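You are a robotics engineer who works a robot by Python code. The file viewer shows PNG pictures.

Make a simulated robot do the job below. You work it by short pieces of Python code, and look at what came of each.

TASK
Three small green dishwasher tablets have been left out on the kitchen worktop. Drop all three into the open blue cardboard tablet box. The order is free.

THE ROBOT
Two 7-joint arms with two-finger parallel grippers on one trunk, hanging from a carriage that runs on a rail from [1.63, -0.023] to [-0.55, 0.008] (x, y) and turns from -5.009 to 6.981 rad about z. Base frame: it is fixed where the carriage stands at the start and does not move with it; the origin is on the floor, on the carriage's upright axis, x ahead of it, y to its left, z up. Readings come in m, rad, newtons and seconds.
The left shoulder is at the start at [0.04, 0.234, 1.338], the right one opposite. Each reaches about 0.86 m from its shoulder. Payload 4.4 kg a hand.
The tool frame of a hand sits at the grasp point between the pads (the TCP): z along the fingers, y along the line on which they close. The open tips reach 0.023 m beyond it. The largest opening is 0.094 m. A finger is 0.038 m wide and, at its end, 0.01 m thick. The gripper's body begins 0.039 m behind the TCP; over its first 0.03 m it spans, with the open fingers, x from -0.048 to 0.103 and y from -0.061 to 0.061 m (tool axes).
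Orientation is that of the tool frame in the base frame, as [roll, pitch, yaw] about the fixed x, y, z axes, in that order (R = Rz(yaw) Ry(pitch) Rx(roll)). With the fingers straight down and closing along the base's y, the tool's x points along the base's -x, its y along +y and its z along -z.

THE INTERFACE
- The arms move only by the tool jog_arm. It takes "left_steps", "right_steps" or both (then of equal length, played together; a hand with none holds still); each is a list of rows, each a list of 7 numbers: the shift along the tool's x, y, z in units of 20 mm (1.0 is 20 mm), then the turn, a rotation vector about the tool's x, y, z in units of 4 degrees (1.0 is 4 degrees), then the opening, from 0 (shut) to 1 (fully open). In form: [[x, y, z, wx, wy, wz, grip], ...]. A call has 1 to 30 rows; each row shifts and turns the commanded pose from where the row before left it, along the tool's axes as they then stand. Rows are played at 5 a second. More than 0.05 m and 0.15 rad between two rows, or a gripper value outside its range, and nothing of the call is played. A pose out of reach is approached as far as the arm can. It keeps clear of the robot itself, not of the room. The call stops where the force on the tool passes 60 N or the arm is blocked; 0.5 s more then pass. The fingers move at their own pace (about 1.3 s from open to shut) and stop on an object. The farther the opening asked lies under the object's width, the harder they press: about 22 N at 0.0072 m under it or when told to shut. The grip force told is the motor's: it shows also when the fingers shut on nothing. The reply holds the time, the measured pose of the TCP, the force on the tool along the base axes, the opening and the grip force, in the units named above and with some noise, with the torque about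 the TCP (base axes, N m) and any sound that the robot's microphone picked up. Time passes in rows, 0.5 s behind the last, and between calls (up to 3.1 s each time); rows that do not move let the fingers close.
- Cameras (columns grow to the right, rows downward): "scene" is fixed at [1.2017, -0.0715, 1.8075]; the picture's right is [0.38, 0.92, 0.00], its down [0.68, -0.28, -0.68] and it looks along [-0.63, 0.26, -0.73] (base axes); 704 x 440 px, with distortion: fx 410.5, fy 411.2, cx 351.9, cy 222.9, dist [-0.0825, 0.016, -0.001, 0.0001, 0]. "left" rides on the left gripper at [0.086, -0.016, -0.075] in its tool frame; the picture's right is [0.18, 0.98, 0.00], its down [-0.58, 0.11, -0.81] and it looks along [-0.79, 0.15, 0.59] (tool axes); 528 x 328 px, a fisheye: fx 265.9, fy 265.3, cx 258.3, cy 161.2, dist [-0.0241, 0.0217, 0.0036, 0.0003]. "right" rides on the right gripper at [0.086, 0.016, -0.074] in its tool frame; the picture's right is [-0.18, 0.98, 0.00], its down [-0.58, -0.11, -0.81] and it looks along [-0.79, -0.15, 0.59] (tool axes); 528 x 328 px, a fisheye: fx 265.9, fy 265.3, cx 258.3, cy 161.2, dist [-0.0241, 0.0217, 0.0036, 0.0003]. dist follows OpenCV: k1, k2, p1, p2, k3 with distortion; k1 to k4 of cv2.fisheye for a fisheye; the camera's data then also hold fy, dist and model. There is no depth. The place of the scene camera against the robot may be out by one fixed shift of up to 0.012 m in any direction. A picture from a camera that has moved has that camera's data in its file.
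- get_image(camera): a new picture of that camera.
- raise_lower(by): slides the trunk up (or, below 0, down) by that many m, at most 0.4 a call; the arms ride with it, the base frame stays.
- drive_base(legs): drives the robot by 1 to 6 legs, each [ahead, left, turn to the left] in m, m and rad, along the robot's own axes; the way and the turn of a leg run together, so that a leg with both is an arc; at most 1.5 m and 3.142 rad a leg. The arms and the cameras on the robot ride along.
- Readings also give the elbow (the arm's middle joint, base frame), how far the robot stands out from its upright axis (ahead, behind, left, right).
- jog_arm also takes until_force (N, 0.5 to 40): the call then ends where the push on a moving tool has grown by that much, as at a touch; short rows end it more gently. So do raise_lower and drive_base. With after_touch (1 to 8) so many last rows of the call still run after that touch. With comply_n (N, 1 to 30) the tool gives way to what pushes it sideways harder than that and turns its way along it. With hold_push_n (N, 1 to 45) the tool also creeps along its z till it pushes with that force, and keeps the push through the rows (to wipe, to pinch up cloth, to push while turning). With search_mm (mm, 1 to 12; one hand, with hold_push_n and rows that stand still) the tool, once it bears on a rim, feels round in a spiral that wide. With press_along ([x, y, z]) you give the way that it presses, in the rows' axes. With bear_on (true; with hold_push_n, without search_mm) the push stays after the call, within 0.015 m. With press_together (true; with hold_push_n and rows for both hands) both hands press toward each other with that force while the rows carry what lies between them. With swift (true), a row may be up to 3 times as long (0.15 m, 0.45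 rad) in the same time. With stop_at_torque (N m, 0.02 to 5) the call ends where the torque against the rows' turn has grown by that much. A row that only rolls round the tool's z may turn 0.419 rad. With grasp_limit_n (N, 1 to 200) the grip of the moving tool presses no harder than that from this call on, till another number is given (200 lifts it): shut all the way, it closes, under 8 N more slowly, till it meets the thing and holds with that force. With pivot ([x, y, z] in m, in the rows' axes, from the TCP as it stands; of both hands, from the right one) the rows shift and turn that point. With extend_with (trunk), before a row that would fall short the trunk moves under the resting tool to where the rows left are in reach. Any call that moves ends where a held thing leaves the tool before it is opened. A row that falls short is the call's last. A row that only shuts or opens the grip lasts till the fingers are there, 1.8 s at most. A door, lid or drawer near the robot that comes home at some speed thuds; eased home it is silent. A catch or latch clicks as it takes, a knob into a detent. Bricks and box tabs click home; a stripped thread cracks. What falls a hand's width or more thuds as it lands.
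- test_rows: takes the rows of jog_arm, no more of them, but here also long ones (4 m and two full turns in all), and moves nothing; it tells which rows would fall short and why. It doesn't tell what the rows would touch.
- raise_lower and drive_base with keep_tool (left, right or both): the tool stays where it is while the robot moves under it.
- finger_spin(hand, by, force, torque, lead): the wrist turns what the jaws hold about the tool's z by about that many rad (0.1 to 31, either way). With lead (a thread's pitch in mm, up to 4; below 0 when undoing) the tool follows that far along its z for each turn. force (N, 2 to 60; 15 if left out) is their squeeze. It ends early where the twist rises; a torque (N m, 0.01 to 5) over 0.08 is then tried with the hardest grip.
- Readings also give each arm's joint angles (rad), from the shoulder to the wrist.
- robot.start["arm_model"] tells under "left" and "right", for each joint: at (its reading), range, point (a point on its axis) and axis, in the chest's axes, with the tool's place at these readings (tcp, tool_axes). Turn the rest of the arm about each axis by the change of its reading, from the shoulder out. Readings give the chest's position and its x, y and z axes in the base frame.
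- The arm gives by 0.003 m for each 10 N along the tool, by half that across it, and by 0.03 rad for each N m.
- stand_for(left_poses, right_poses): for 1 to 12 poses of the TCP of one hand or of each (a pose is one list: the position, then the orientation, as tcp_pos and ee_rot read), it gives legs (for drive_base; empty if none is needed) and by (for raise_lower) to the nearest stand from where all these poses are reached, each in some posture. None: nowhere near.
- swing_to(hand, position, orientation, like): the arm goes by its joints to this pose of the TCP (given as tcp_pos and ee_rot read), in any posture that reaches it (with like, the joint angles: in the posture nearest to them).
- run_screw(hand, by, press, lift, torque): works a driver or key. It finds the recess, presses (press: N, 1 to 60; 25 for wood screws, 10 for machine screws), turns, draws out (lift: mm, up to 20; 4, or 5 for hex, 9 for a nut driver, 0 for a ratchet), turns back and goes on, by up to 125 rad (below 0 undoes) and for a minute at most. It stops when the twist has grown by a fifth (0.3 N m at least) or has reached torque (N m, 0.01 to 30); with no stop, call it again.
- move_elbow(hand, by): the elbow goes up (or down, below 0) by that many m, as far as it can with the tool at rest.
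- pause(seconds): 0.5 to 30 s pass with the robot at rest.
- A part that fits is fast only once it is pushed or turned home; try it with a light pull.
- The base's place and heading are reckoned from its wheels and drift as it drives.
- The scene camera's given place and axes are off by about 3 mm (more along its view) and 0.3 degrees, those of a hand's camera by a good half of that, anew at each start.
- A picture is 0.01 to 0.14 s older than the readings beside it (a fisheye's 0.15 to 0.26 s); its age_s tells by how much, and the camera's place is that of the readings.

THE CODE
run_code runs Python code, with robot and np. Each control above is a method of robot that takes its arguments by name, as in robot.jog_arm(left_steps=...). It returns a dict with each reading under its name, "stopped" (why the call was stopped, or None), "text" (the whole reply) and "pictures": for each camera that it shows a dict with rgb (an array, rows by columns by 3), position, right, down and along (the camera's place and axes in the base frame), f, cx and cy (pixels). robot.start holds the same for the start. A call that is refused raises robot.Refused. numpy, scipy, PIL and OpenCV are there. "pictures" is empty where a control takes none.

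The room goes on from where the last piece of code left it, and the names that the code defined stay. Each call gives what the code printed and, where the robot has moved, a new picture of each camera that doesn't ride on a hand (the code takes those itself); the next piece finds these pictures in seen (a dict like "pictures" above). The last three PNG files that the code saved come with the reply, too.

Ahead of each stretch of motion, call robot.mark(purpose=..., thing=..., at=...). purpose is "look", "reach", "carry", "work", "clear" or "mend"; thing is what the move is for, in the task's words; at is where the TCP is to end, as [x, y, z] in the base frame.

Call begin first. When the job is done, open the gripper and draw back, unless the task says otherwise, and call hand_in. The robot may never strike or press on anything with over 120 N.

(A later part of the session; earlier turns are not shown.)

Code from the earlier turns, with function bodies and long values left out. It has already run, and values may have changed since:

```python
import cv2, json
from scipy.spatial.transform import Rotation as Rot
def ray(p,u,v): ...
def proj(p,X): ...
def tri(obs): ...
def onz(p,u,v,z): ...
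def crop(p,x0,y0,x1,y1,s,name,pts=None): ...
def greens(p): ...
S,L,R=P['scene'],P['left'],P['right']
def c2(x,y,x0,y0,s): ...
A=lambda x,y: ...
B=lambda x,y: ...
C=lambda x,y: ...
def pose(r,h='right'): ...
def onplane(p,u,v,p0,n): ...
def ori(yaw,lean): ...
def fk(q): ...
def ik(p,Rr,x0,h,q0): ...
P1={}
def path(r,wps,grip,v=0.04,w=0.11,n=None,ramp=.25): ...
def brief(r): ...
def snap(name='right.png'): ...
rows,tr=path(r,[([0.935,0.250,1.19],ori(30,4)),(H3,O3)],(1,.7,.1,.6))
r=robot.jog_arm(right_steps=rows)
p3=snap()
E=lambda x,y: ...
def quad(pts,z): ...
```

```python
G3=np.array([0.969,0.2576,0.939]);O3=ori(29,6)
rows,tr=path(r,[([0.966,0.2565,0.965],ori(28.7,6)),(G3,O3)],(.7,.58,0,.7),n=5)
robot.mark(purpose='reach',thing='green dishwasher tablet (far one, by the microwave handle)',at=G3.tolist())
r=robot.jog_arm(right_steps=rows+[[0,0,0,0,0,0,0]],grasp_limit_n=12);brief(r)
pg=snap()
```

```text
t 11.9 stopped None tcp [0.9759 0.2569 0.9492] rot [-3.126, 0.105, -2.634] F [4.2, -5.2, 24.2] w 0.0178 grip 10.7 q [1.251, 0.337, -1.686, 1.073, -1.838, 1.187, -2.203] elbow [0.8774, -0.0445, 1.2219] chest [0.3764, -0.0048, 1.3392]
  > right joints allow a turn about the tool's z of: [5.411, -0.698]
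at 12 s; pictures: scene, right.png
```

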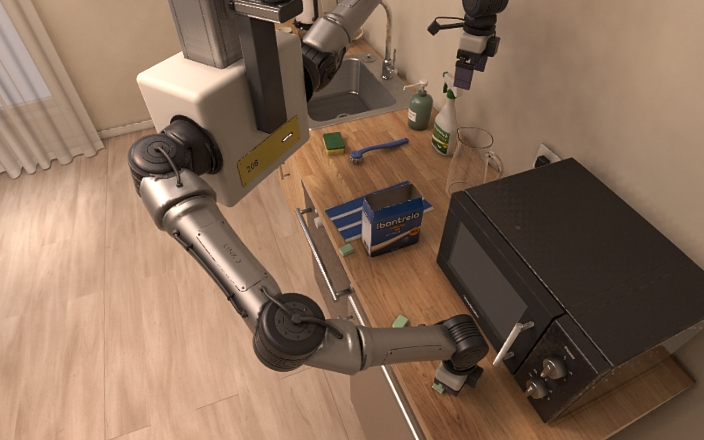

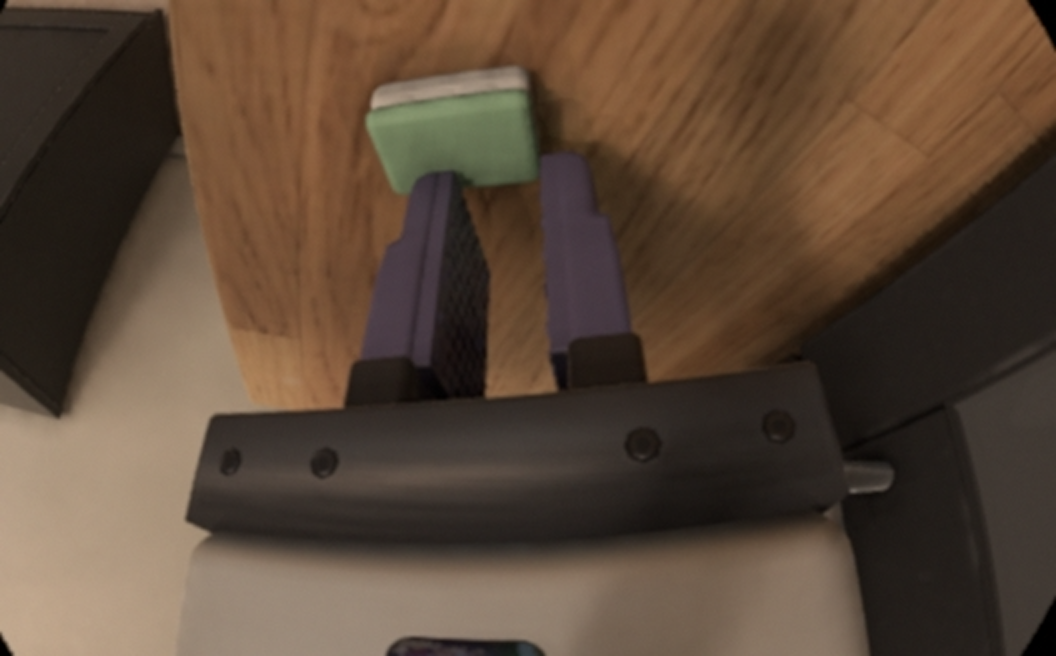

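```python
print(r['text'])
print({k:v for k,v in pg.items() if k!='rgb'})
crop(pg,170,20,320,140,7,'a.png')
crop(seen['scene'],400,300,540,420,7,'b.png')
F=lambda x,y:(pg,x/2-.25,y/2-.25)
for z in (.915,.920,.926,.930,.94):
    quad([F(365,118),F(531,91),F(541,180),F(398,194)],z)
print(np.array(rows))
```

```text
t: 11.9
left_tcp_pos: [0.47, 0.5381, 1.3546]
left_ee_rot: [-3.139, 0.003, -2.513]
left_contact_force: [0.5, -0.1, 0.3]
left_ft_torque: [-0.04, 0.02, 0.0]
left_width: 0.0939
left_finger_force: 0.0
left_joint angles: [-0.246, 2.094, 0.463, 2.026, 2.1, -1.497, 0.623]
left_elbow: [0.1412, 0.5077, 1.5276]
right_tcp_pos: [0.9759, 0.2569, 0.9492]
right_ee_rot: [-3.126, 0.105, -2.634]
right_contact_force: [4.2, -5.2, 24.2]
right_ft_torque: [-0.61, 0.05, 0.07]
right_width: 0.0178
right_finger_force: 10.7
right_joint angles: [1.251, 0.337, -1.686, 1.073, -1.838, 1.187, -2.203]
right_elbow: [0.8774, -0.0445, 1.2219]
right joints allow a turn about the tool's z of: [5.411, -0.698]
trunk travel left (down, up): [-0.475, 0.295]
robot x, y, heading: [0.3756, -0.0045, 0.628]
stands out: [0.686, 0.094, 0.635, 0.406]
chest position: [0.3764, -0.0048, 1.3392]
chest axes: [[0.809, 0.5879, 0.0016], [-0.5879, 0.809, -0.0013], [-0.0021, 0.0001, 1.0]]
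{'position': array([0.8844, 0.2272, 1.014 ]), 'right': array([-0.3163,  0.9487,  0.0039]), 'down': array([0.4784, 0.1559, 0.8643]), 'along': array([ 0.8193,  0.2752, -0.5031]), 'f': 265.9, 'cx': 258.3, 'cy': 161.2, 'fy': 265.3, 'dist': array([-0.0241,  0.0217,  0.0036,  0.0003]), 'model': 'fisheye', 'age_s': 0.192}
0.915 [0.9697 0.2407 0.915 ] [(0.0269, -153.8), (0.0391, 117.2), (0.0285, 24.7), (0.0383, -65.2)]
0.92 [0.9653 0.24   0.92  ] [(0.0255, -153.8), (0.0371, 117.2), (0.027, 24.7), (0.0364, -65.2)]
0.926 [0.9602 0.2392 0.926 ] [(0.0239, -153.8), (0.0347, 117.2), (0.0253, 24.7), (0.0341, -65.2)]
0.93 [0.9567 0.2386 0.93  ] [(0.0228, -153.8), (0.0332, 117.2), (0.0241, 24.7), (0.0325, -65.2)]
0.94 [0.9481 0.2373 0.94  ] [(0.0201, -153.8), (0.0292, 117.2), (0.0213, 24.7), (0.0287, -65.2)]
[[-0.0904  0.0479  0.3815 -0.01    0.0149 -0.1187  0.6657]
 [-0.145   0.0718  0.7875 -0.0167  0.024  -0.1975  0.6314]
 [-0.0757  0.0172  0.8041 -0.0104  0.0081 -0.1115  0.5971]
 [-0.022  -0.0112  0.8035 -0.0059  0.     -0.0558  0.58  ]
 [ 0.0069 -0.0116  0.391  -0.0009 -0.     -0.0087  0.58  ]]
at 12 s; pictures: a.png, b.png
```

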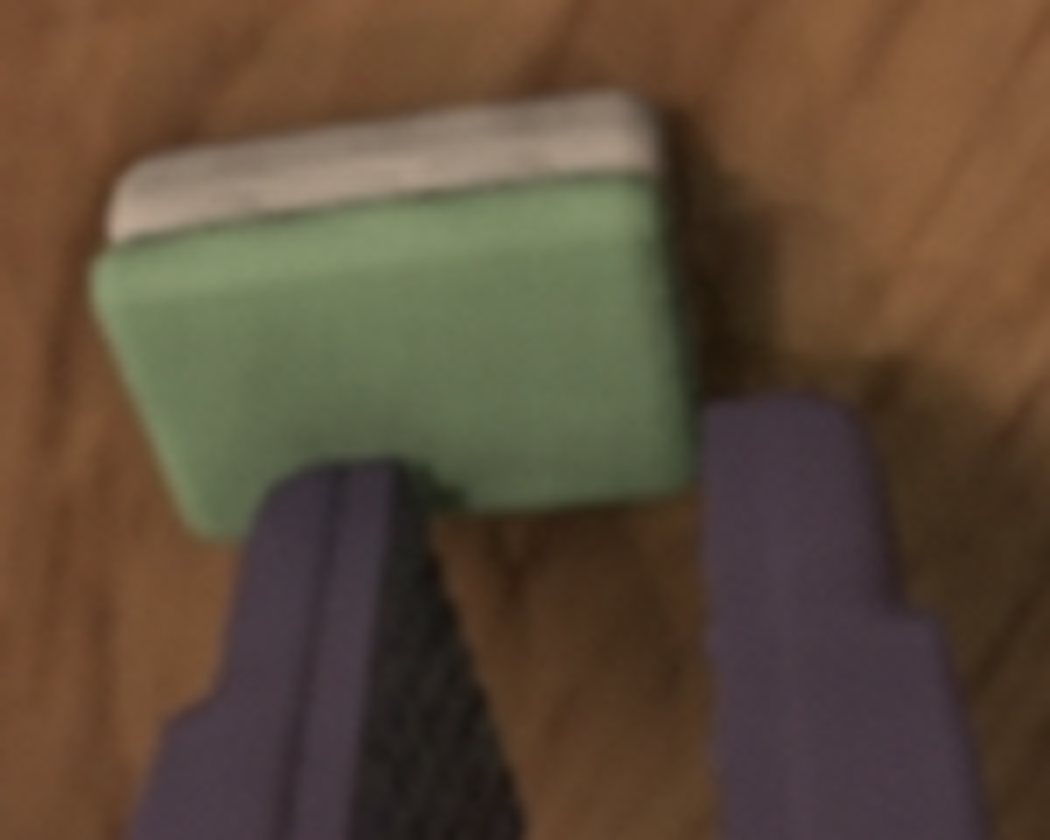

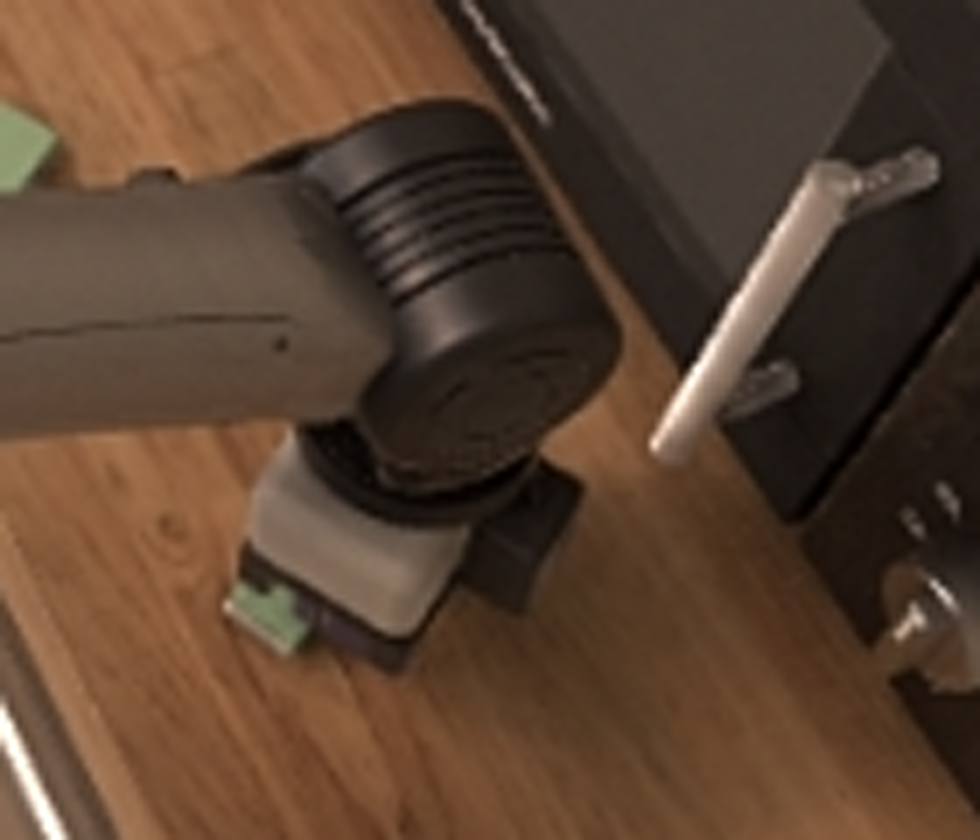

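```python
H=np.array([0.956,0.237,0.975])
rows,tr=path((G3,O3),[(G3+[-.001,-.0005,0.022],O3),(H,ori(26.5,6))],(0.19,.8,.3,.5),n=6)
robot.mark(purpose='mend',thing='green dishwasher tablet (far one), missed at the first grasp',at=H.tolist())
r=robot.jog_arm(right_steps=rows+[[0,0,0,0,0,0,.8]]);brief(r)
p3=snap();print(greens(p3))
```

```text
t 13.8 stopped None tcp [0.9571 0.2359 0.9751] rot [-3.141, 0.105, -2.676] F [-0.2, -0.4, 0.2] w 0.0748 grip 0.0 q [1.286, 0.435, -1.686, 1.274, -1.854, 1.225, -2.065] elbow [0.8931, -0.0787, 1.2347] chest [0.3743, -0.0047, 1.3386]
  > right joints allow a turn about the tool's z of: [5.585, -0.873]
[(array([257.12,  66.63]), array([ 224,   46,   65,   42, 2110], dtype=int32))]
at 14 s; pictures: scene, right.png
```

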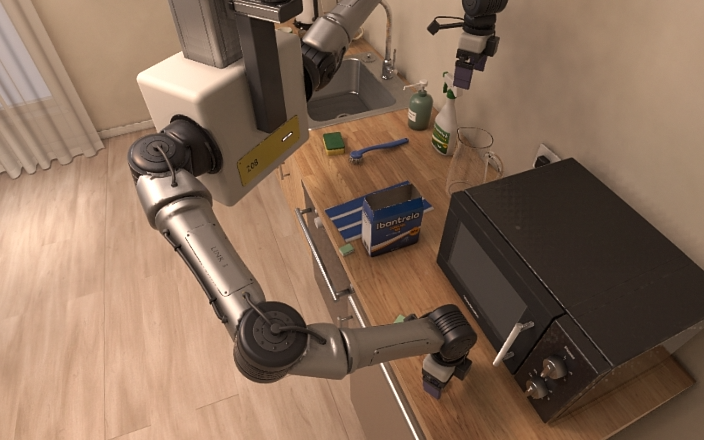

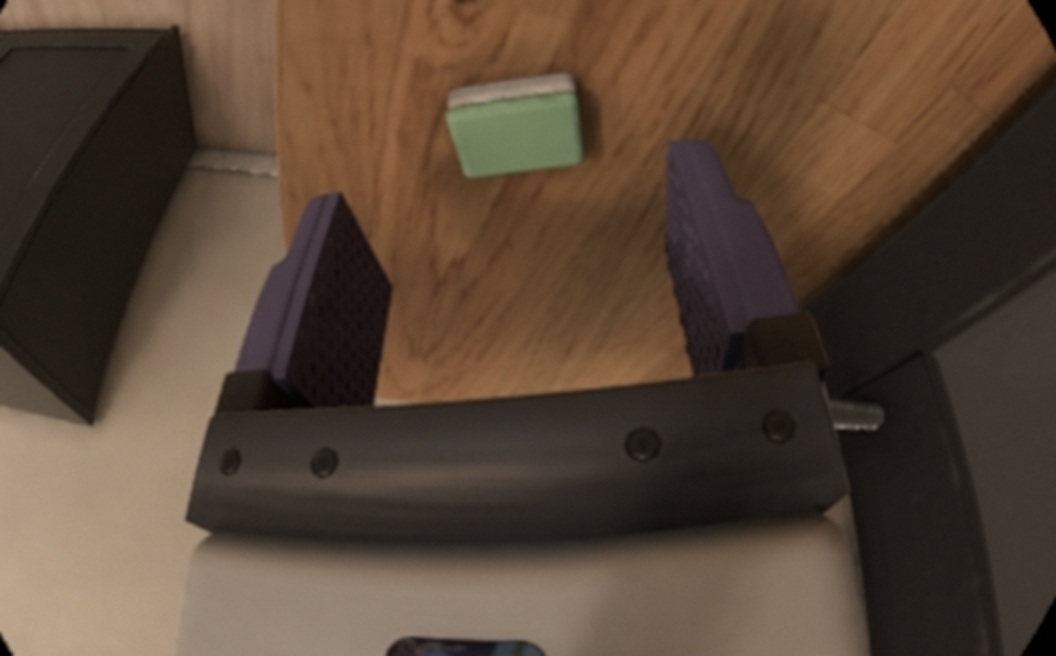

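```python
def tablet(p,near,z=.926):
    a=cv2.resize(p['rgb'],None,fx=3,fy=3,interpolation=cv2.INTER_CUBIC).astype(int)
    m=((a[...,1]-a[...,0]>-6)&(a[...,1]-a[...,2]>12)&(a[...,1]>60)).astype(np.uint8)
    m=cv2.morphologyEx(m,cv2.MORPH_OPEN,np.ones((5,5)))
    out=[]
    for c in cv2.findContours(m,cv2.RETR_EXTERNAL,cv2.CHAIN_APPROX_NONE)[0]:
        if cv2.contourArea(c)<600: continue
        q=np.array([onz(p,(u+.5)/3-.5,(v+.5)/3-.5,z)[:2] for u,v in c[::2,0]])
        (cx,cy),(w,h),an=cv2.minAreaRect((q*1000).astype(np.float32))
        if h>w: w,h,an=h,w,an+90
        out.append((np.array([cx,cy])/1000,round(w,1),round(h,1),round(an%180,1)))
    return min(out,key=lambda o:np.linalg.norm(o[0]-near[:2]))
T=tablet(p3,np.array([.96,.24]));print(T)
F=lambda x,y:(p3,x/2-.25,y/2-.25)
q=quad([F(445,120),F(579,98),F(584,164),F(466,179)],.926)
c=q.mean(0)
assert np.linalg.norm(c[:2]-[.96,.239])<.006
O3=ori(26.5,6);G3=np.array([c[0]-.002,c[1]-.001,.9395])
rows,tr=path(r,[(G3,O3)],.8,n=4)
robot.mark(purpose='mend',thing='green dishwasher tablet (far one), second grasp',at=G3.tolist())
r=robot.jog_arm(right_steps=rows);brief(r)
pg=snap();print(tablet(pg,G3))
```

```text
(array([0.9543, 0.2365]), 34.8, 26.9, 115.2)
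0.926 [0.956  0.2374 0.926 ] [(0.0228, -153.8), (0.0355, 117.0), (0.0238, 24.2), (0.0346, -64.6)]
t 15.4 stopped None tcp [0.9539 0.2378 0.939 ] rot [-3.14, 0.104, -2.686] F [-0.3, -0.6, -0.1] w 0.0748 grip 0.0 q [1.236, 0.403, -1.7, 1.211, -1.878, 1.175, -2.07] elbow [0.8868, -0.0695, 1.2145] chest [0.3743, -0.0046, 1.3386]
  > right joints allow a turn about the tool's z of: [5.585, -0.873]
(array([0.9537, 0.237 ]), 34.0, 27.6, 114.8)
at 15 s; pictures: scene, right.png
```

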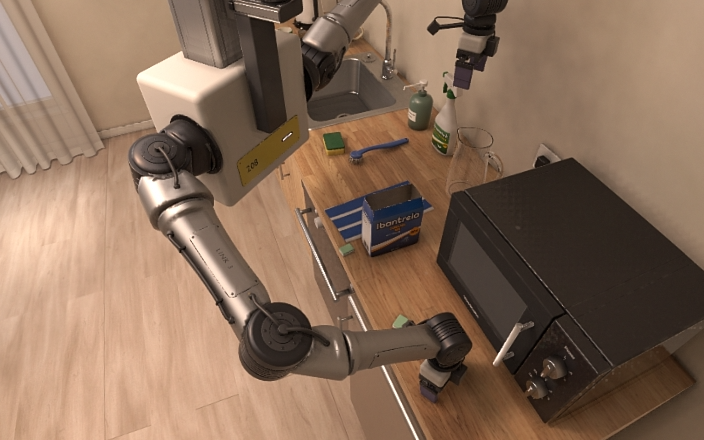

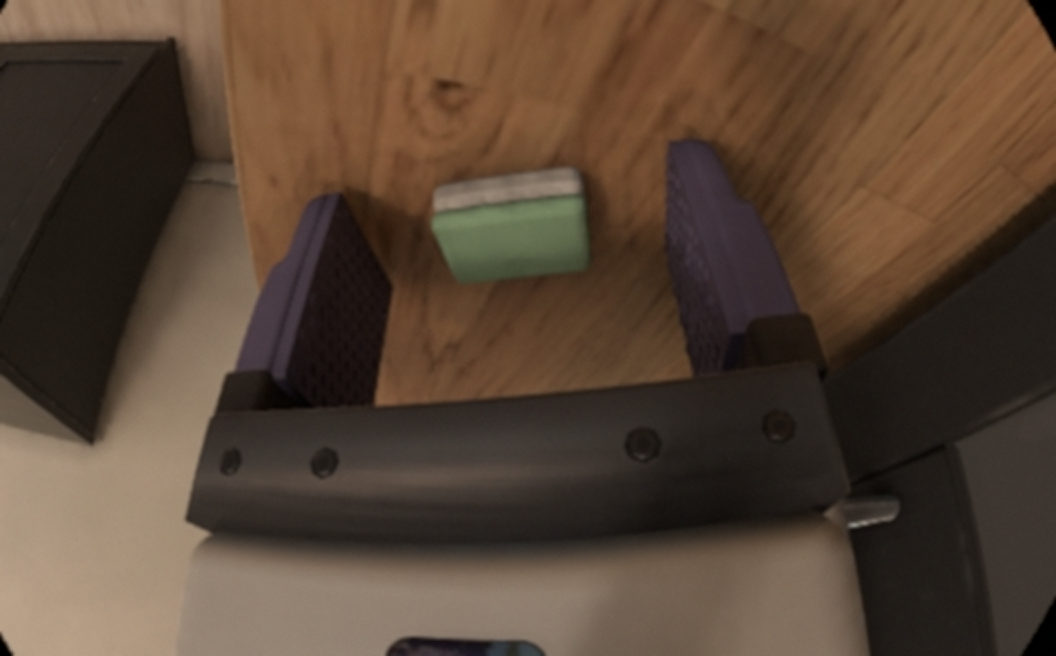

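```python
r=robot.jog_arm(right_steps=[[0,0,0,0,0,0,0]],grasp_limit_n=12);brief(r)
pg=snap();print(tablet(pg,G3))
```

```text
t 17.6 stopped None tcp [0.9541 0.2378 0.9391] rot [-3.141, 0.104, -2.686] F [-0.6, -0.3, 2.1] w 0.0358 grip 10.8 q [1.236, 0.403, -1.698, 1.211, -1.876, 1.173, -2.07] elbow [0.8868, -0.0695, 1.2145] chest [0.3744, -0.0047, 1.3386]
  > right joints allow a turn about the tool's z of: [5.585, -0.873]
(array([0.9533, 0.2378]), 30.0, 27.0, 115.6)
at 18 s; pictures: scene, right.png
```

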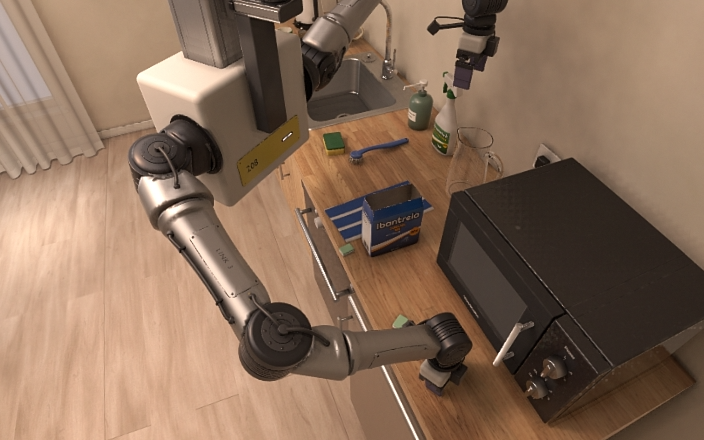

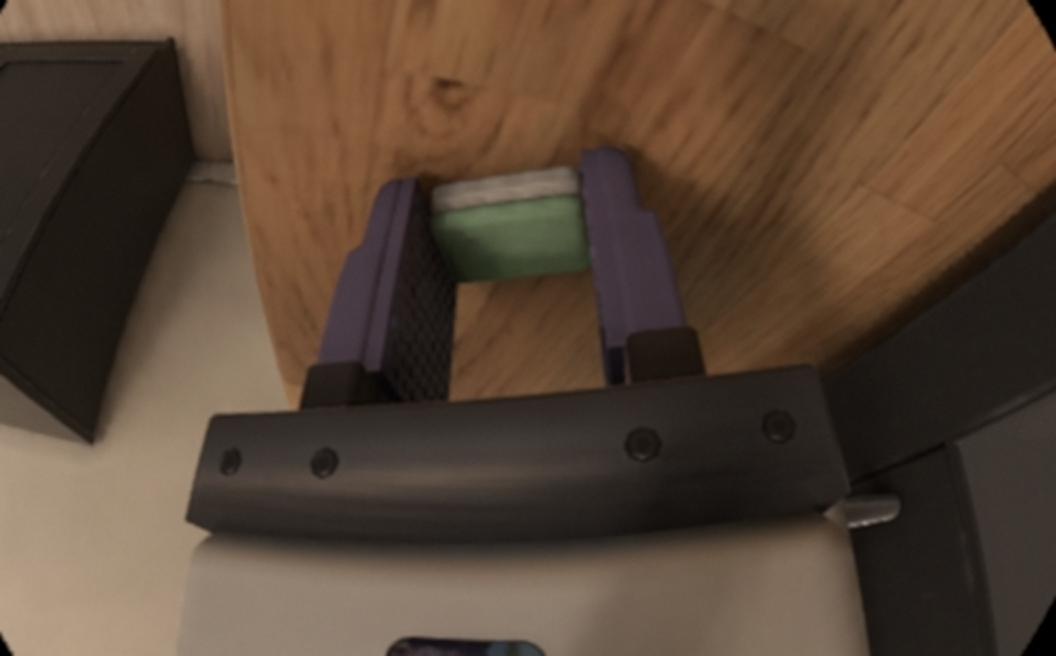

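```python
DB=np.array([0.544,0.318,1.127]);OB=ori(2,6)
rows,tr=path(r,[([0.935,0.237,1.0],ori(25,6)),([0.76,0.255,1.135],ori(14,6)),([0.62,0.295,1.15],ori(5,6)),(DB,OB)],0)
print(len(rows));print(tr)
t=robot.test_rows(right_steps=rows)['text'];print(t)
assert 'every row is in reach' in t
robot.mark(purpose='carry',thing='green dishwasher tablet to the blue tablet box',at=DB.tolist())
r=robot.jog_arm(right_steps=rows);brief(r)
pb=snap()
```

```text
18
[[0.9533 0.2377 0.9431]
 [0.9501 0.2373 0.9577]
 [0.9426 0.237  0.9824]
 [0.9278 0.2371 1.0125]
 [0.9059 0.2383 1.0416]
 [0.8804 0.2405 1.0676]
 [0.8522 0.2433 1.0907]
 [0.8217 0.2467 1.1106]
 [0.789  0.2509 1.1264]
 [0.7542 0.2559 1.1361]
 [0.719  0.2641 1.1419]
 [0.6842 0.2745 1.1463]
 [0.6495 0.2858 1.1491]
 [0.6147 0.2966 1.1498]
 [0.5833 0.306  1.1434]
 [0.5604 0.313  1.1344]
 [0.5474 0.3169 1.1286]
 [0.544  0.318  1.127 ]]
every row is in reach
t 22.2 stopped None tcp [0.5439 0.3167 1.1282] rot [3.141, 0.096, -3.098] F [0.7, -0.3, -0.5] w 0.0356 grip 10.0 q [1.463, -0.155, -1.62, 1.784, -1.738, 1.642, -0.614] elbow [0.7861, 0.1145, 1.2977] chest [0.3737, -0.0051, 1.3369]
  > right joints allow a turn about the tool's z of: [3.665, -2.269]
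at 22 s; pictures: scene, right.png
```

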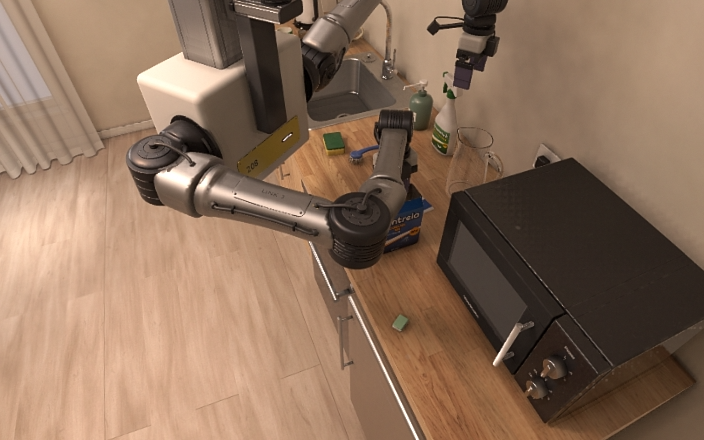

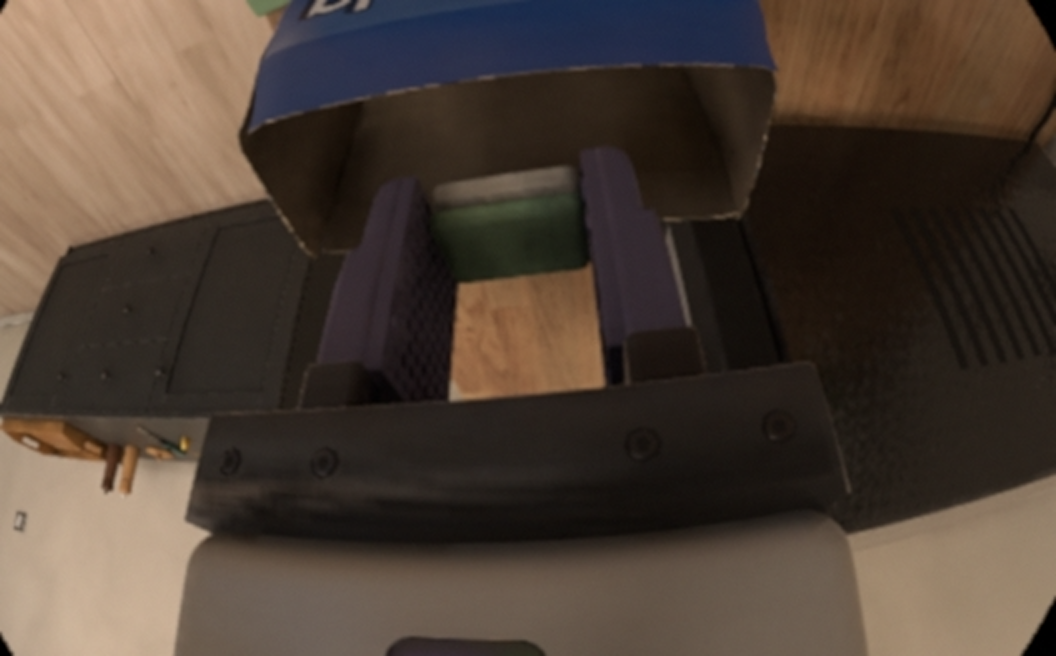

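```python
F=lambda x,y:(pb,x/2-.25,y/2-.25)
for z in (1.085,1.089,1.093):
    q=quad([F(243,134),F(775,69),F(742,216),F(310,254)],z)
    print(q)
print(tri([F(775,69),A(820,120),B(900,452)]),tri([F(742,216),A(918,242),B(860,675)]))
print('tablet',tablet(pb,DB,z=0.926+1.1282-.9391))
```

```text
1.085 [0.5473 0.3148 1.085 ] [(0.0542, 175.7), (0.1387, 89.4), (0.0562, 0.6), (0.1434, -91.4)]
[[0.5191 0.2464 1.085 ]
 [0.5205 0.385  1.085 ]
 [0.5766 0.3856 1.085 ]
 [0.5731 0.2423 1.085 ]]
1.089 [0.5437 0.3154 1.089 ] [(0.0522, 175.7), (0.1336, 89.4), (0.0541, 0.6), (0.1381, -91.4)]
[[0.5165 0.2494 1.089 ]
 [0.5179 0.383  1.089 ]
 [0.572  0.3835 1.089 ]
 [0.5686 0.2455 1.089 ]]
1.093 [0.5402 0.3159 1.093 ] [(0.0502, 175.7), (0.1284, 89.4), (0.052, 0.6), (0.1328, -91.4)]
[[0.514  0.2525 1.093 ]
 [0.5153 0.3809 1.093 ]
 [0.5673 0.3814 1.093 ]
 [0.5641 0.2487 1.093 ]]
(array([0.5168, 0.3818, 1.0895]), [0.0009877486586233764, 0.0008138708807916154, 0.0004183106570104011]) (array([0.5717, 0.3827, 1.0883]), [0.0011321901097629302, 0.0004544132807266935, 0.001272461741417936])
tablet (array([0.5329, 0.3151]), 19.8, 6.1, 91.9)
at 22 s; pictures: none, as the robot has not moved
```

```python
robot.mark(purpose='clear',thing='green dishwasher tablet, dropped into the blue tablet box',at=DB.tolist())
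r=robot.jog_arm(right_steps=[[0,0,0,0,0,0,.75]]);brief(r)
pb=snap()
print(greens(seen['scene']))
```

```text
t 23.2 stopped None tcp [0.5439 0.3166 1.1282] rot [-3.139, 0.104, -3.104] F [0.6, 0.3, 0.1] w 0.0707 grip 0.1 q [1.464, -0.157, -1.621, 1.782, -1.738, 1.646, -0.609] elbow [0.7834, 0.1163, 1.2948] chest [0.3737, -0.0052, 1.3369]
  > right joints allow a turn about the tool's z of: [3.665, -2.269]
  > heard: thud
[(array([157.58,  81.73]), array([138,  72,  46,  21, 192], dtype=int32)), (array([399.82, 321.75]), array([394, 316,  13,  13, 104], dtype=int32))]
at 23 s; pictures: scene, right.png
```

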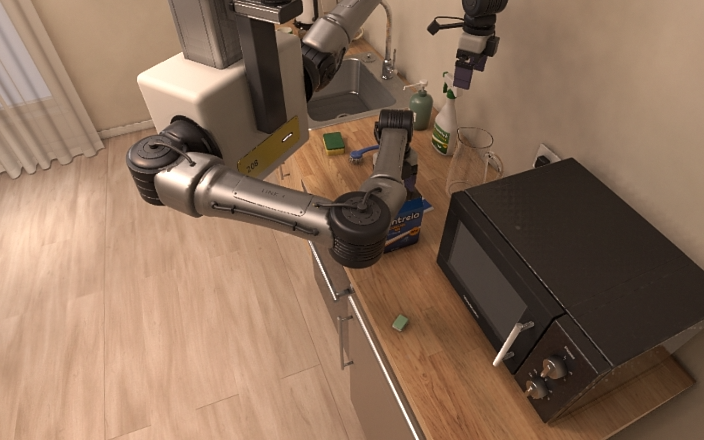

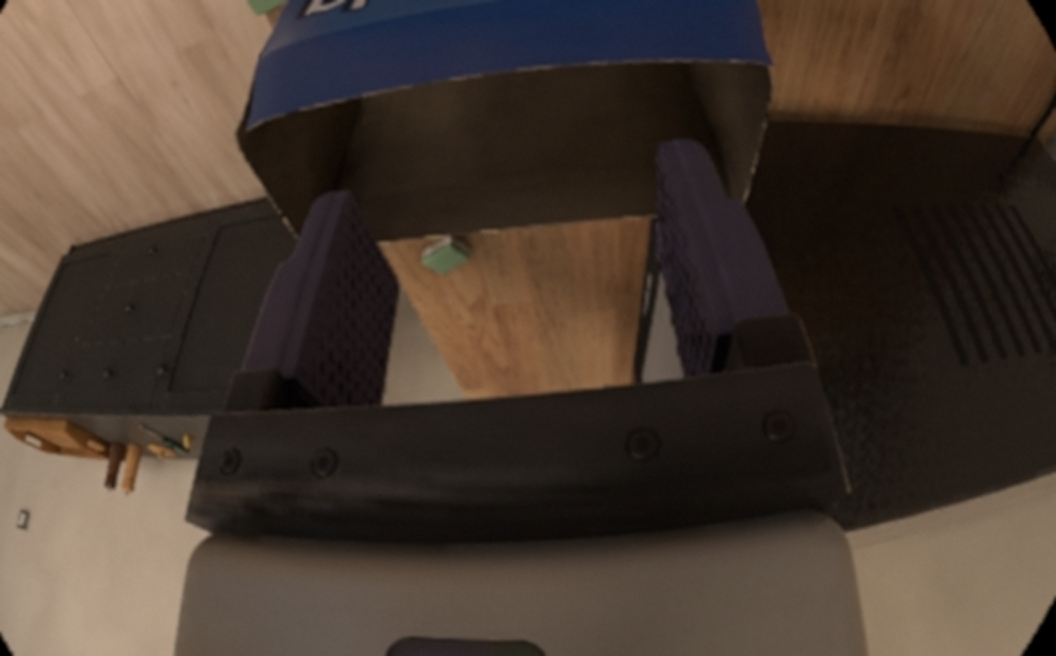

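```python
print(onz(pb,446/2-.25,257/2-.25,.926))
H2=np.array([0.786,0.220,0.98]);O2=ori(31,4)
rows,tr=path(r,[([0.63,0.283,1.142],ori(10,6)),([0.745,0.235,1.095],ori(23,5)),(H2,O2)],.75)
print(len(rows));print(tr)
t=robot.test_rows(right_steps=rows)['text'];print(t)
assert 'every row is in reach' in t
robot.mark(purpose='reach',thing='green dishwasher tablet (middle one)',at=[0.79,0.222,0.938])
r=robot.jog_arm(right_steps=rows);brief(r)
p2=snap();print(tablet(p2,H2))
```

```text
[0.7853 0.2247 0.926 ]
12
[[0.55   0.3143 1.1304]
 [0.5713 0.3061 1.1363]
 [0.6038 0.2934 1.141 ]
 [0.6384 0.2796 1.1417]
 [0.6723 0.2654 1.135 ]
 [0.7046 0.2517 1.1225]
 [0.7346 0.2391 1.1044]
 [0.7581 0.23   1.0771]
 [0.7733 0.2242 1.0436]
 [0.7822 0.221  1.0099]
 [0.7855 0.2201 0.9867]
 [0.786  0.22   0.98  ]]
every row is in reach
t 26.0 stopped None tcp [0.7868 0.2205 0.9763] rot [3.137, 0.068, -2.597] F [-0.2, -0.5, 1.3] w 0.0707 grip 0.0 q [1.299, 0.433, -1.791, 1.777, -1.965, 1.295, -1.623] elbow [0.8929, -0.0774, 1.2338] chest [0.3737, -0.0051, 1.3369]
  > right joints allow a turn about the tool's z of: [5.236, -1.396]
(array([0.7901, 0.2215]), 35.0, 27.0, 121.2)
at 26 s; pictures: scene, right.png
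```

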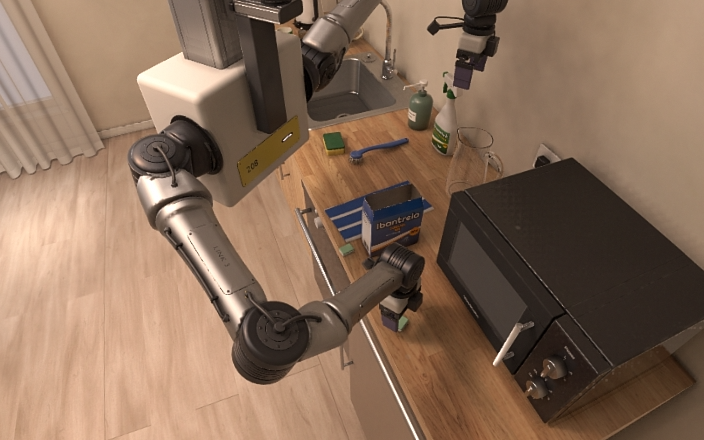

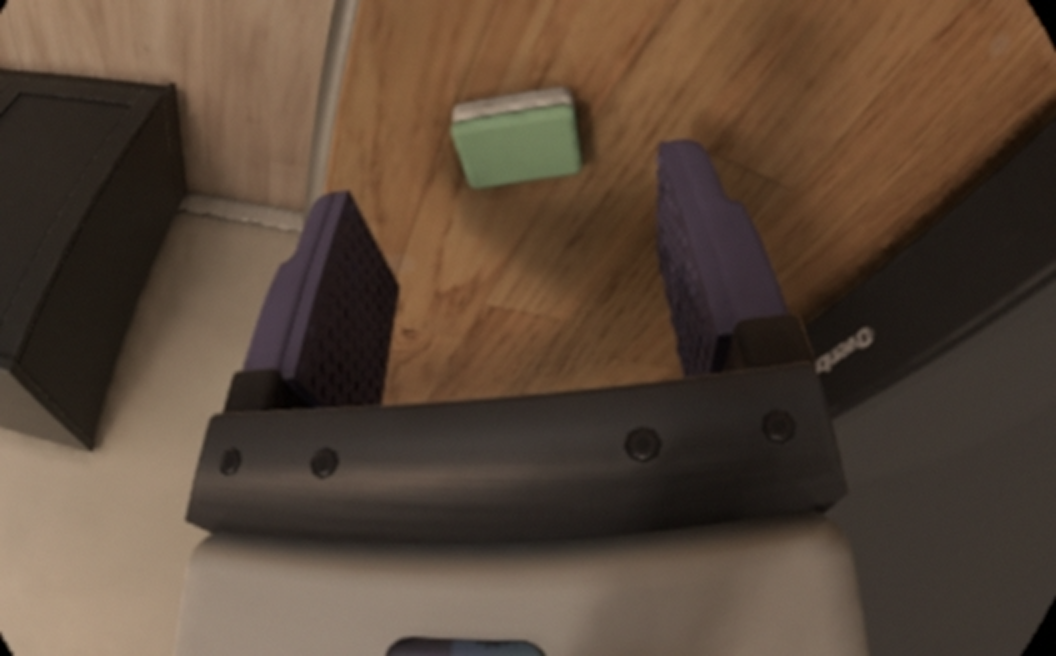

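```python
def now():
    g=robot.get_image(camera='right');return g,g['pictures']['right']
g,p2=now();T=tablet(p2,H2);print(T,g.get('right_tcp_pos'))
if 'right_tcp_pos' in g: r=g
G2=np.array([T[0][0]+.0005,T[0][1]+.0005,.9385]);O2=ori(T[3]-90,4)
rows,tr=path(r,[(G2,O2)],.75,n=4)
robot.mark(purpose='reach',thing='green dishwasher tablet (middle one)',at=G2.tolist())
r=robot.jog_arm(right_steps=rows);brief(r)
pg=snap('a.png');T=tablet(pg,G2);print(T)
if np.linalg.norm(T[0]-pose(r)[0][:2])<.005 and np.linalg.norm(r['right_contact_force'])<4 and abs(pose(r)[0][2]-.9385)<.003:
    r=robot.jog_arm(right_steps=[[0,0,0,0,0,0,0]],grasp_limit_n=12);brief(r)
    pg=snap()
```

```text
(array([0.7901, 0.2215]), 35.0, 27.0, 121.5) None
t 27.1 stopped None tcp [0.7892 0.2236 0.9404] rot [-3.141, 0.073, -2.598] F [-0.5, 0.9, 0.0] w 0.0707 grip 0.1 q [1.244, 0.403, -1.819, 1.696, -2.009, 1.248, -1.644] elbow [0.88, -0.0722, 1.2125] chest [0.3736, -0.005, 1.3369]
  > right joints allow a turn about the tool's z of: [5.236, -1.396]
(array([0.7871, 0.2222]), 33.1, 26.3, 120.9)
t 29.3 stopped None tcp [0.7903 0.2232 0.9408] rot [-3.141, 0.071, -2.597] F [-0.5, -0.3, -0.6] w 0.0358 grip 10.4 q [1.246, 0.405, -1.817, 1.698, -2.009, 1.248, -1.646] elbow [0.8841, -0.0702, 1.2172] chest [0.3737, -0.0051, 1.3369]
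  > right joints allow a turn about the tool's z of: [5.236, -1.396]
at 29 s; pictures: scene, a.png, right.png
```

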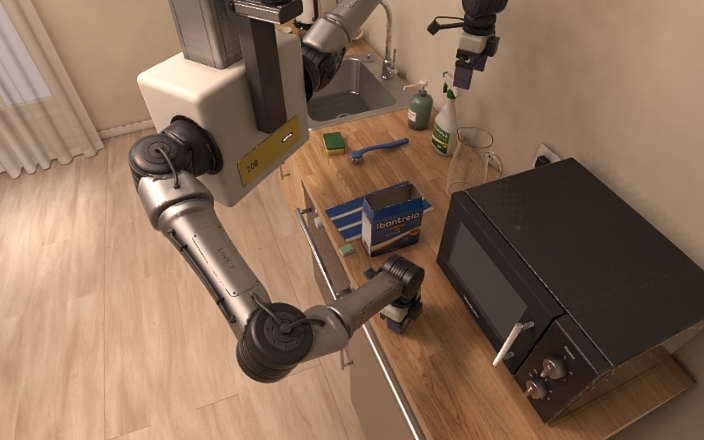

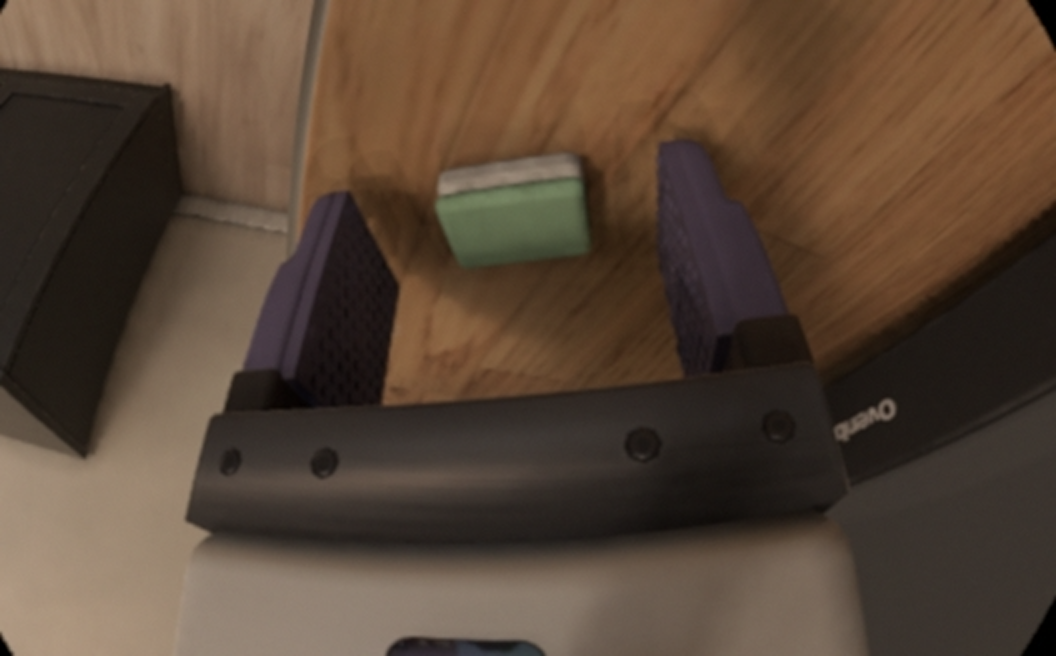

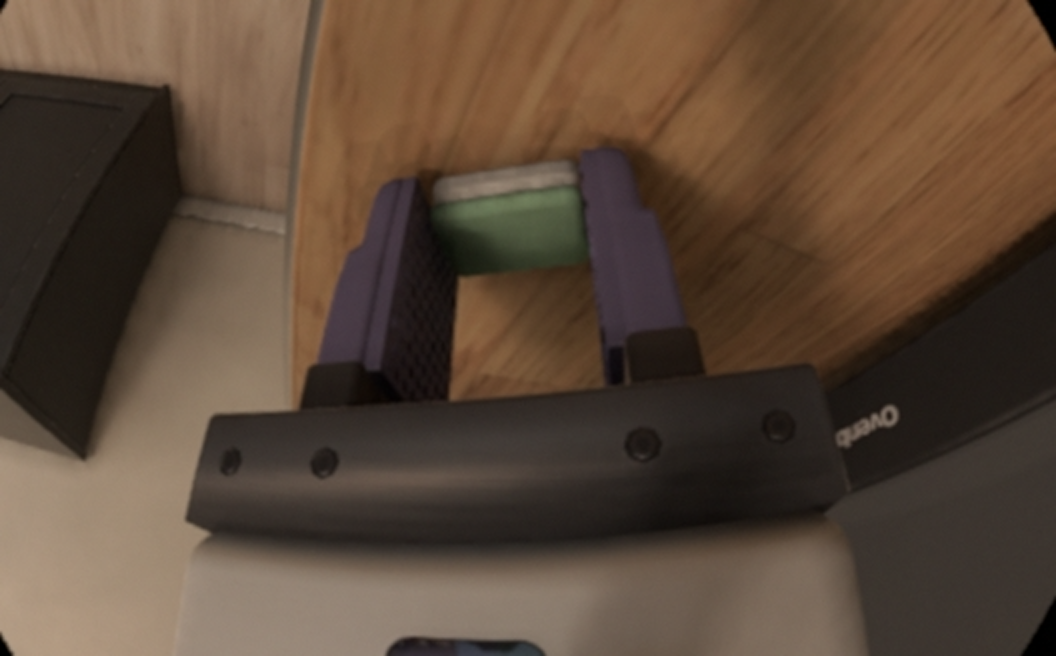

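```python
DB=np.array([0.5435,0.320,1.128]);OB=ori(2,4)
rows,tr=path(r,[([0.783,0.223,1.0],ori(30,4)),([0.735,0.24,1.105],ori(22,4)),([0.63,0.285,1.148],ori(9,4)),(DB,OB)],0)
t=robot.test_rows(right_steps=rows)['text'];print(len(rows),t)
assert 'every row is in reach' in t
robot.mark(purpose='carry',thing='second green dishwasher tablet to the blue tablet box',at=DB.tolist())
r=robot.jog_arm(right_steps=rows);brief(r)
pb=snap()
```

```text
14 every row is in reach
t 32.5 stopped None tcp [0.5414 0.3188 1.1272] rot [3.141, 0.075, -3.102] F [-0.3, -0.2, -0.4] w 0.0358 grip 10.4 q [1.475, -0.155, -1.628, 1.778, -1.717, 1.609, -0.616] elbow [0.7852, 0.1126, 1.3] chest [0.3729, -0.0062, 1.3358]
  > right joints allow a turn about the tool's z of: [3.665, -2.269]
at 33 s; pictures: scene, right.png
```

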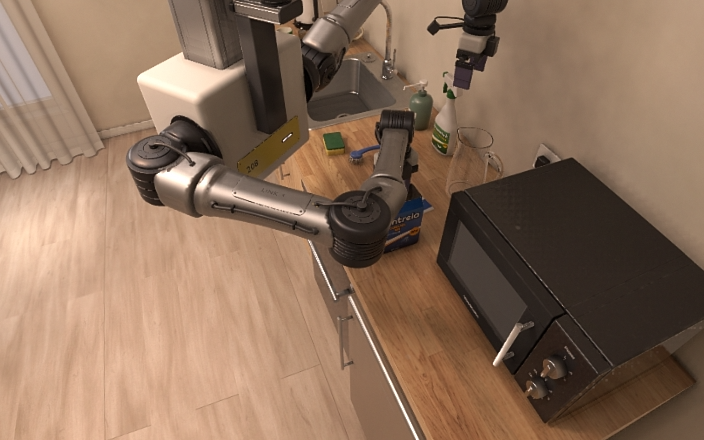

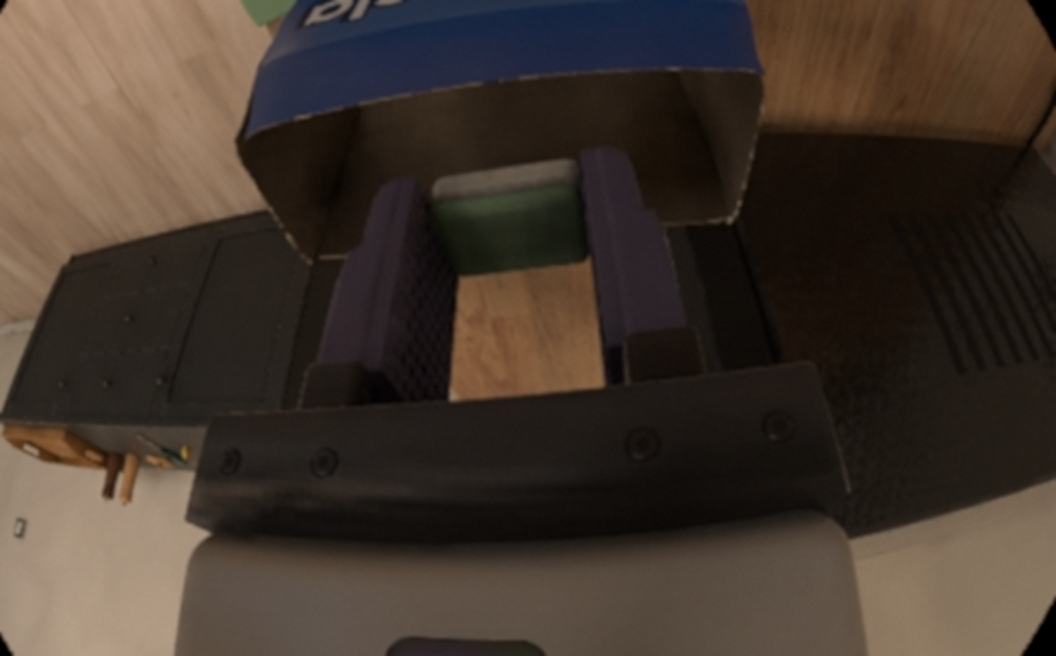

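```python
robot.mark(purpose='clear',thing='second green dishwasher tablet, dropped into the blue tablet box',at=pose(r)[0].tolist())
r=robot.jog_arm(right_steps=[[0,0,0,0,0,0,.68]]);brief(r)
pb=snap()
def grid(x,y,z): return np.array([[a,b,c] for a in np.linspace(*x,12) for b in np.linspace(*y,12) for c in np.linspace(*z,6)])
HAND=np.r_[grid((-.048,.103),(-.061,.061),(-.09,-.039)),grid((-.02,.02),(-.048,.048),(-.039,.023)),grid((-.055,.055),(-.055,.055),(-.21,-.09))]
def clear(r,rows):
    p,Rr=pose(r) if isinstance(r,dict) else r;out=[]
    lo=np.array([.513,.242,.91]);hi=np.array([.576,.389,1.09])
    for w in rows:
        p=p+Rr.apply(np.array(w[:3])*.02);Rr=Rr*Rot.from_rotvec(np.array(w[3:6])*np.radians(4))
        X=p+Rr.apply(HAND);out.append(np.linalg.norm(np.maximum(np.maximum(lo-X,X-hi),0),axis=1).min())
    return np.array(out)
H1=np.array([0.532,0.178,0.985]);O1=ori(100,15)
rows,tr=path(r,[([0.539,0.24,1.138],ori(45,8)),([0.535,0.176,1.115],ori(82,13)),([0.534,0.170,1.05],ori(98,15)),(H1,O1)],.68,w=.13)
print(len(rows));print(np.c_[tr,clear(r,rows)]);print(robot.test_rows(right_steps=rows)['text'])
```

```text
t 33.5 stopped None tcp [0.5413 0.3188 1.1272] rot [3.141, 0.075, -3.102] F [-0.3, 0.0, -0.8] w 0.0639 grip 0.1 q [1.475, -0.155, -1.628, 1.778, -1.717, 1.609, -0.616] elbow [0.7852, 0.1126, 1.3] chest [0.3729, -0.0061, 1.3358]
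  > right joints allow a turn about the tool's z of: [3.665, -2.269]
  > heard: thud
20
[[0.5413 0.3175 1.1277 0.0132]
 [0.5412 0.3128 1.1293 0.0148]
 [0.5411 0.3045 1.1318 0.0171]
 [0.5408 0.2933 1.1343 0.0195]
 [0.5405 0.2808 1.1362 0.0212]
 [0.5401 0.2681 1.1373 0.0222]
 [0.5396 0.2555 1.1379 0.0225]
 [0.5391 0.2431 1.138  0.0225]
 [0.5386 0.2301 1.1375 0.0232]
 [0.5378 0.2158 1.1354 0.0235]
 [0.537  0.2015 1.1318 0.0228]
 [0.5361 0.189  1.1266 0.0257]
 [0.5354 0.1796 1.1199 0.0341]
 [0.5348 0.1747 1.1107 0.0403]
 [0.5345 0.1719 1.0897 0.0441]
 [0.5341 0.1701 1.0565 0.0339]
 [0.5333 0.1717 1.0247 0.0266]
 [0.5326 0.1751 1.0015 0.0227]
 [0.5321 0.1774 0.9884 0.0203]
 [0.532  0.178  0.985  0.0196]]
every row is in reach
at 34 s; pictures: scene, right.png
```

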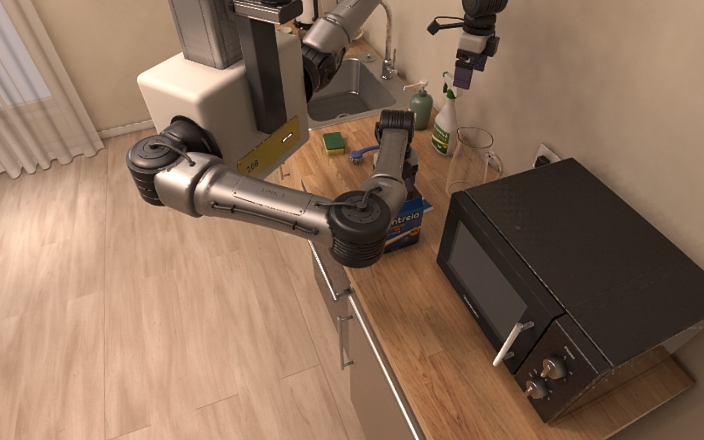

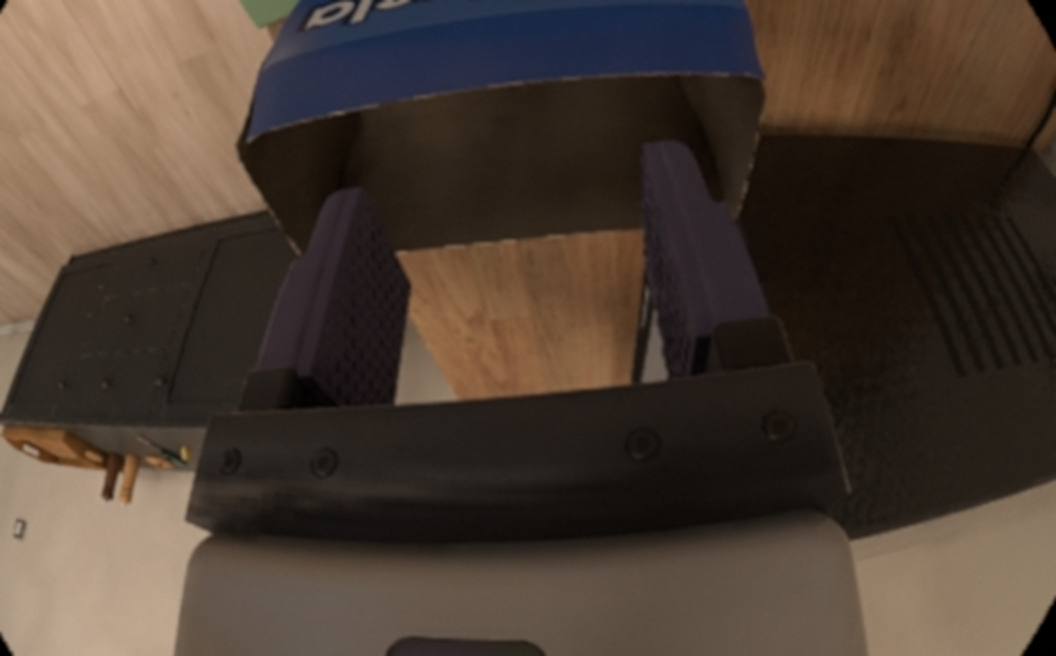

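```python
robot.mark(purpose='reach',thing='last green dishwasher tablet (beside the box)',at=[0.531,0.185,0.941])
r=robot.jog_arm(right_steps=rows);brief(r)
p1=snap();print(tablet(p1,H1))
```

```text
t 38.0 stopped None tcp [0.5303 0.1785 0.9851] rot [3.137, 0.26, -1.401] F [-0.8, -0.5, 0.6] w 0.0639 grip 0.0 q [1.351, 0.068, -2.086, 2.239, -2.34, 1.222, -1.883] elbow [0.8373, 0.0414, 1.2366] chest [0.3729, -0.0062, 1.3358]
  > right joints allow a turn about the tool's z of: [5.934, -1.745]
(array([0.5313, 0.1872]), 37.1, 25.1, 99.0)
at 38 s; pictures: scene, right.png
```

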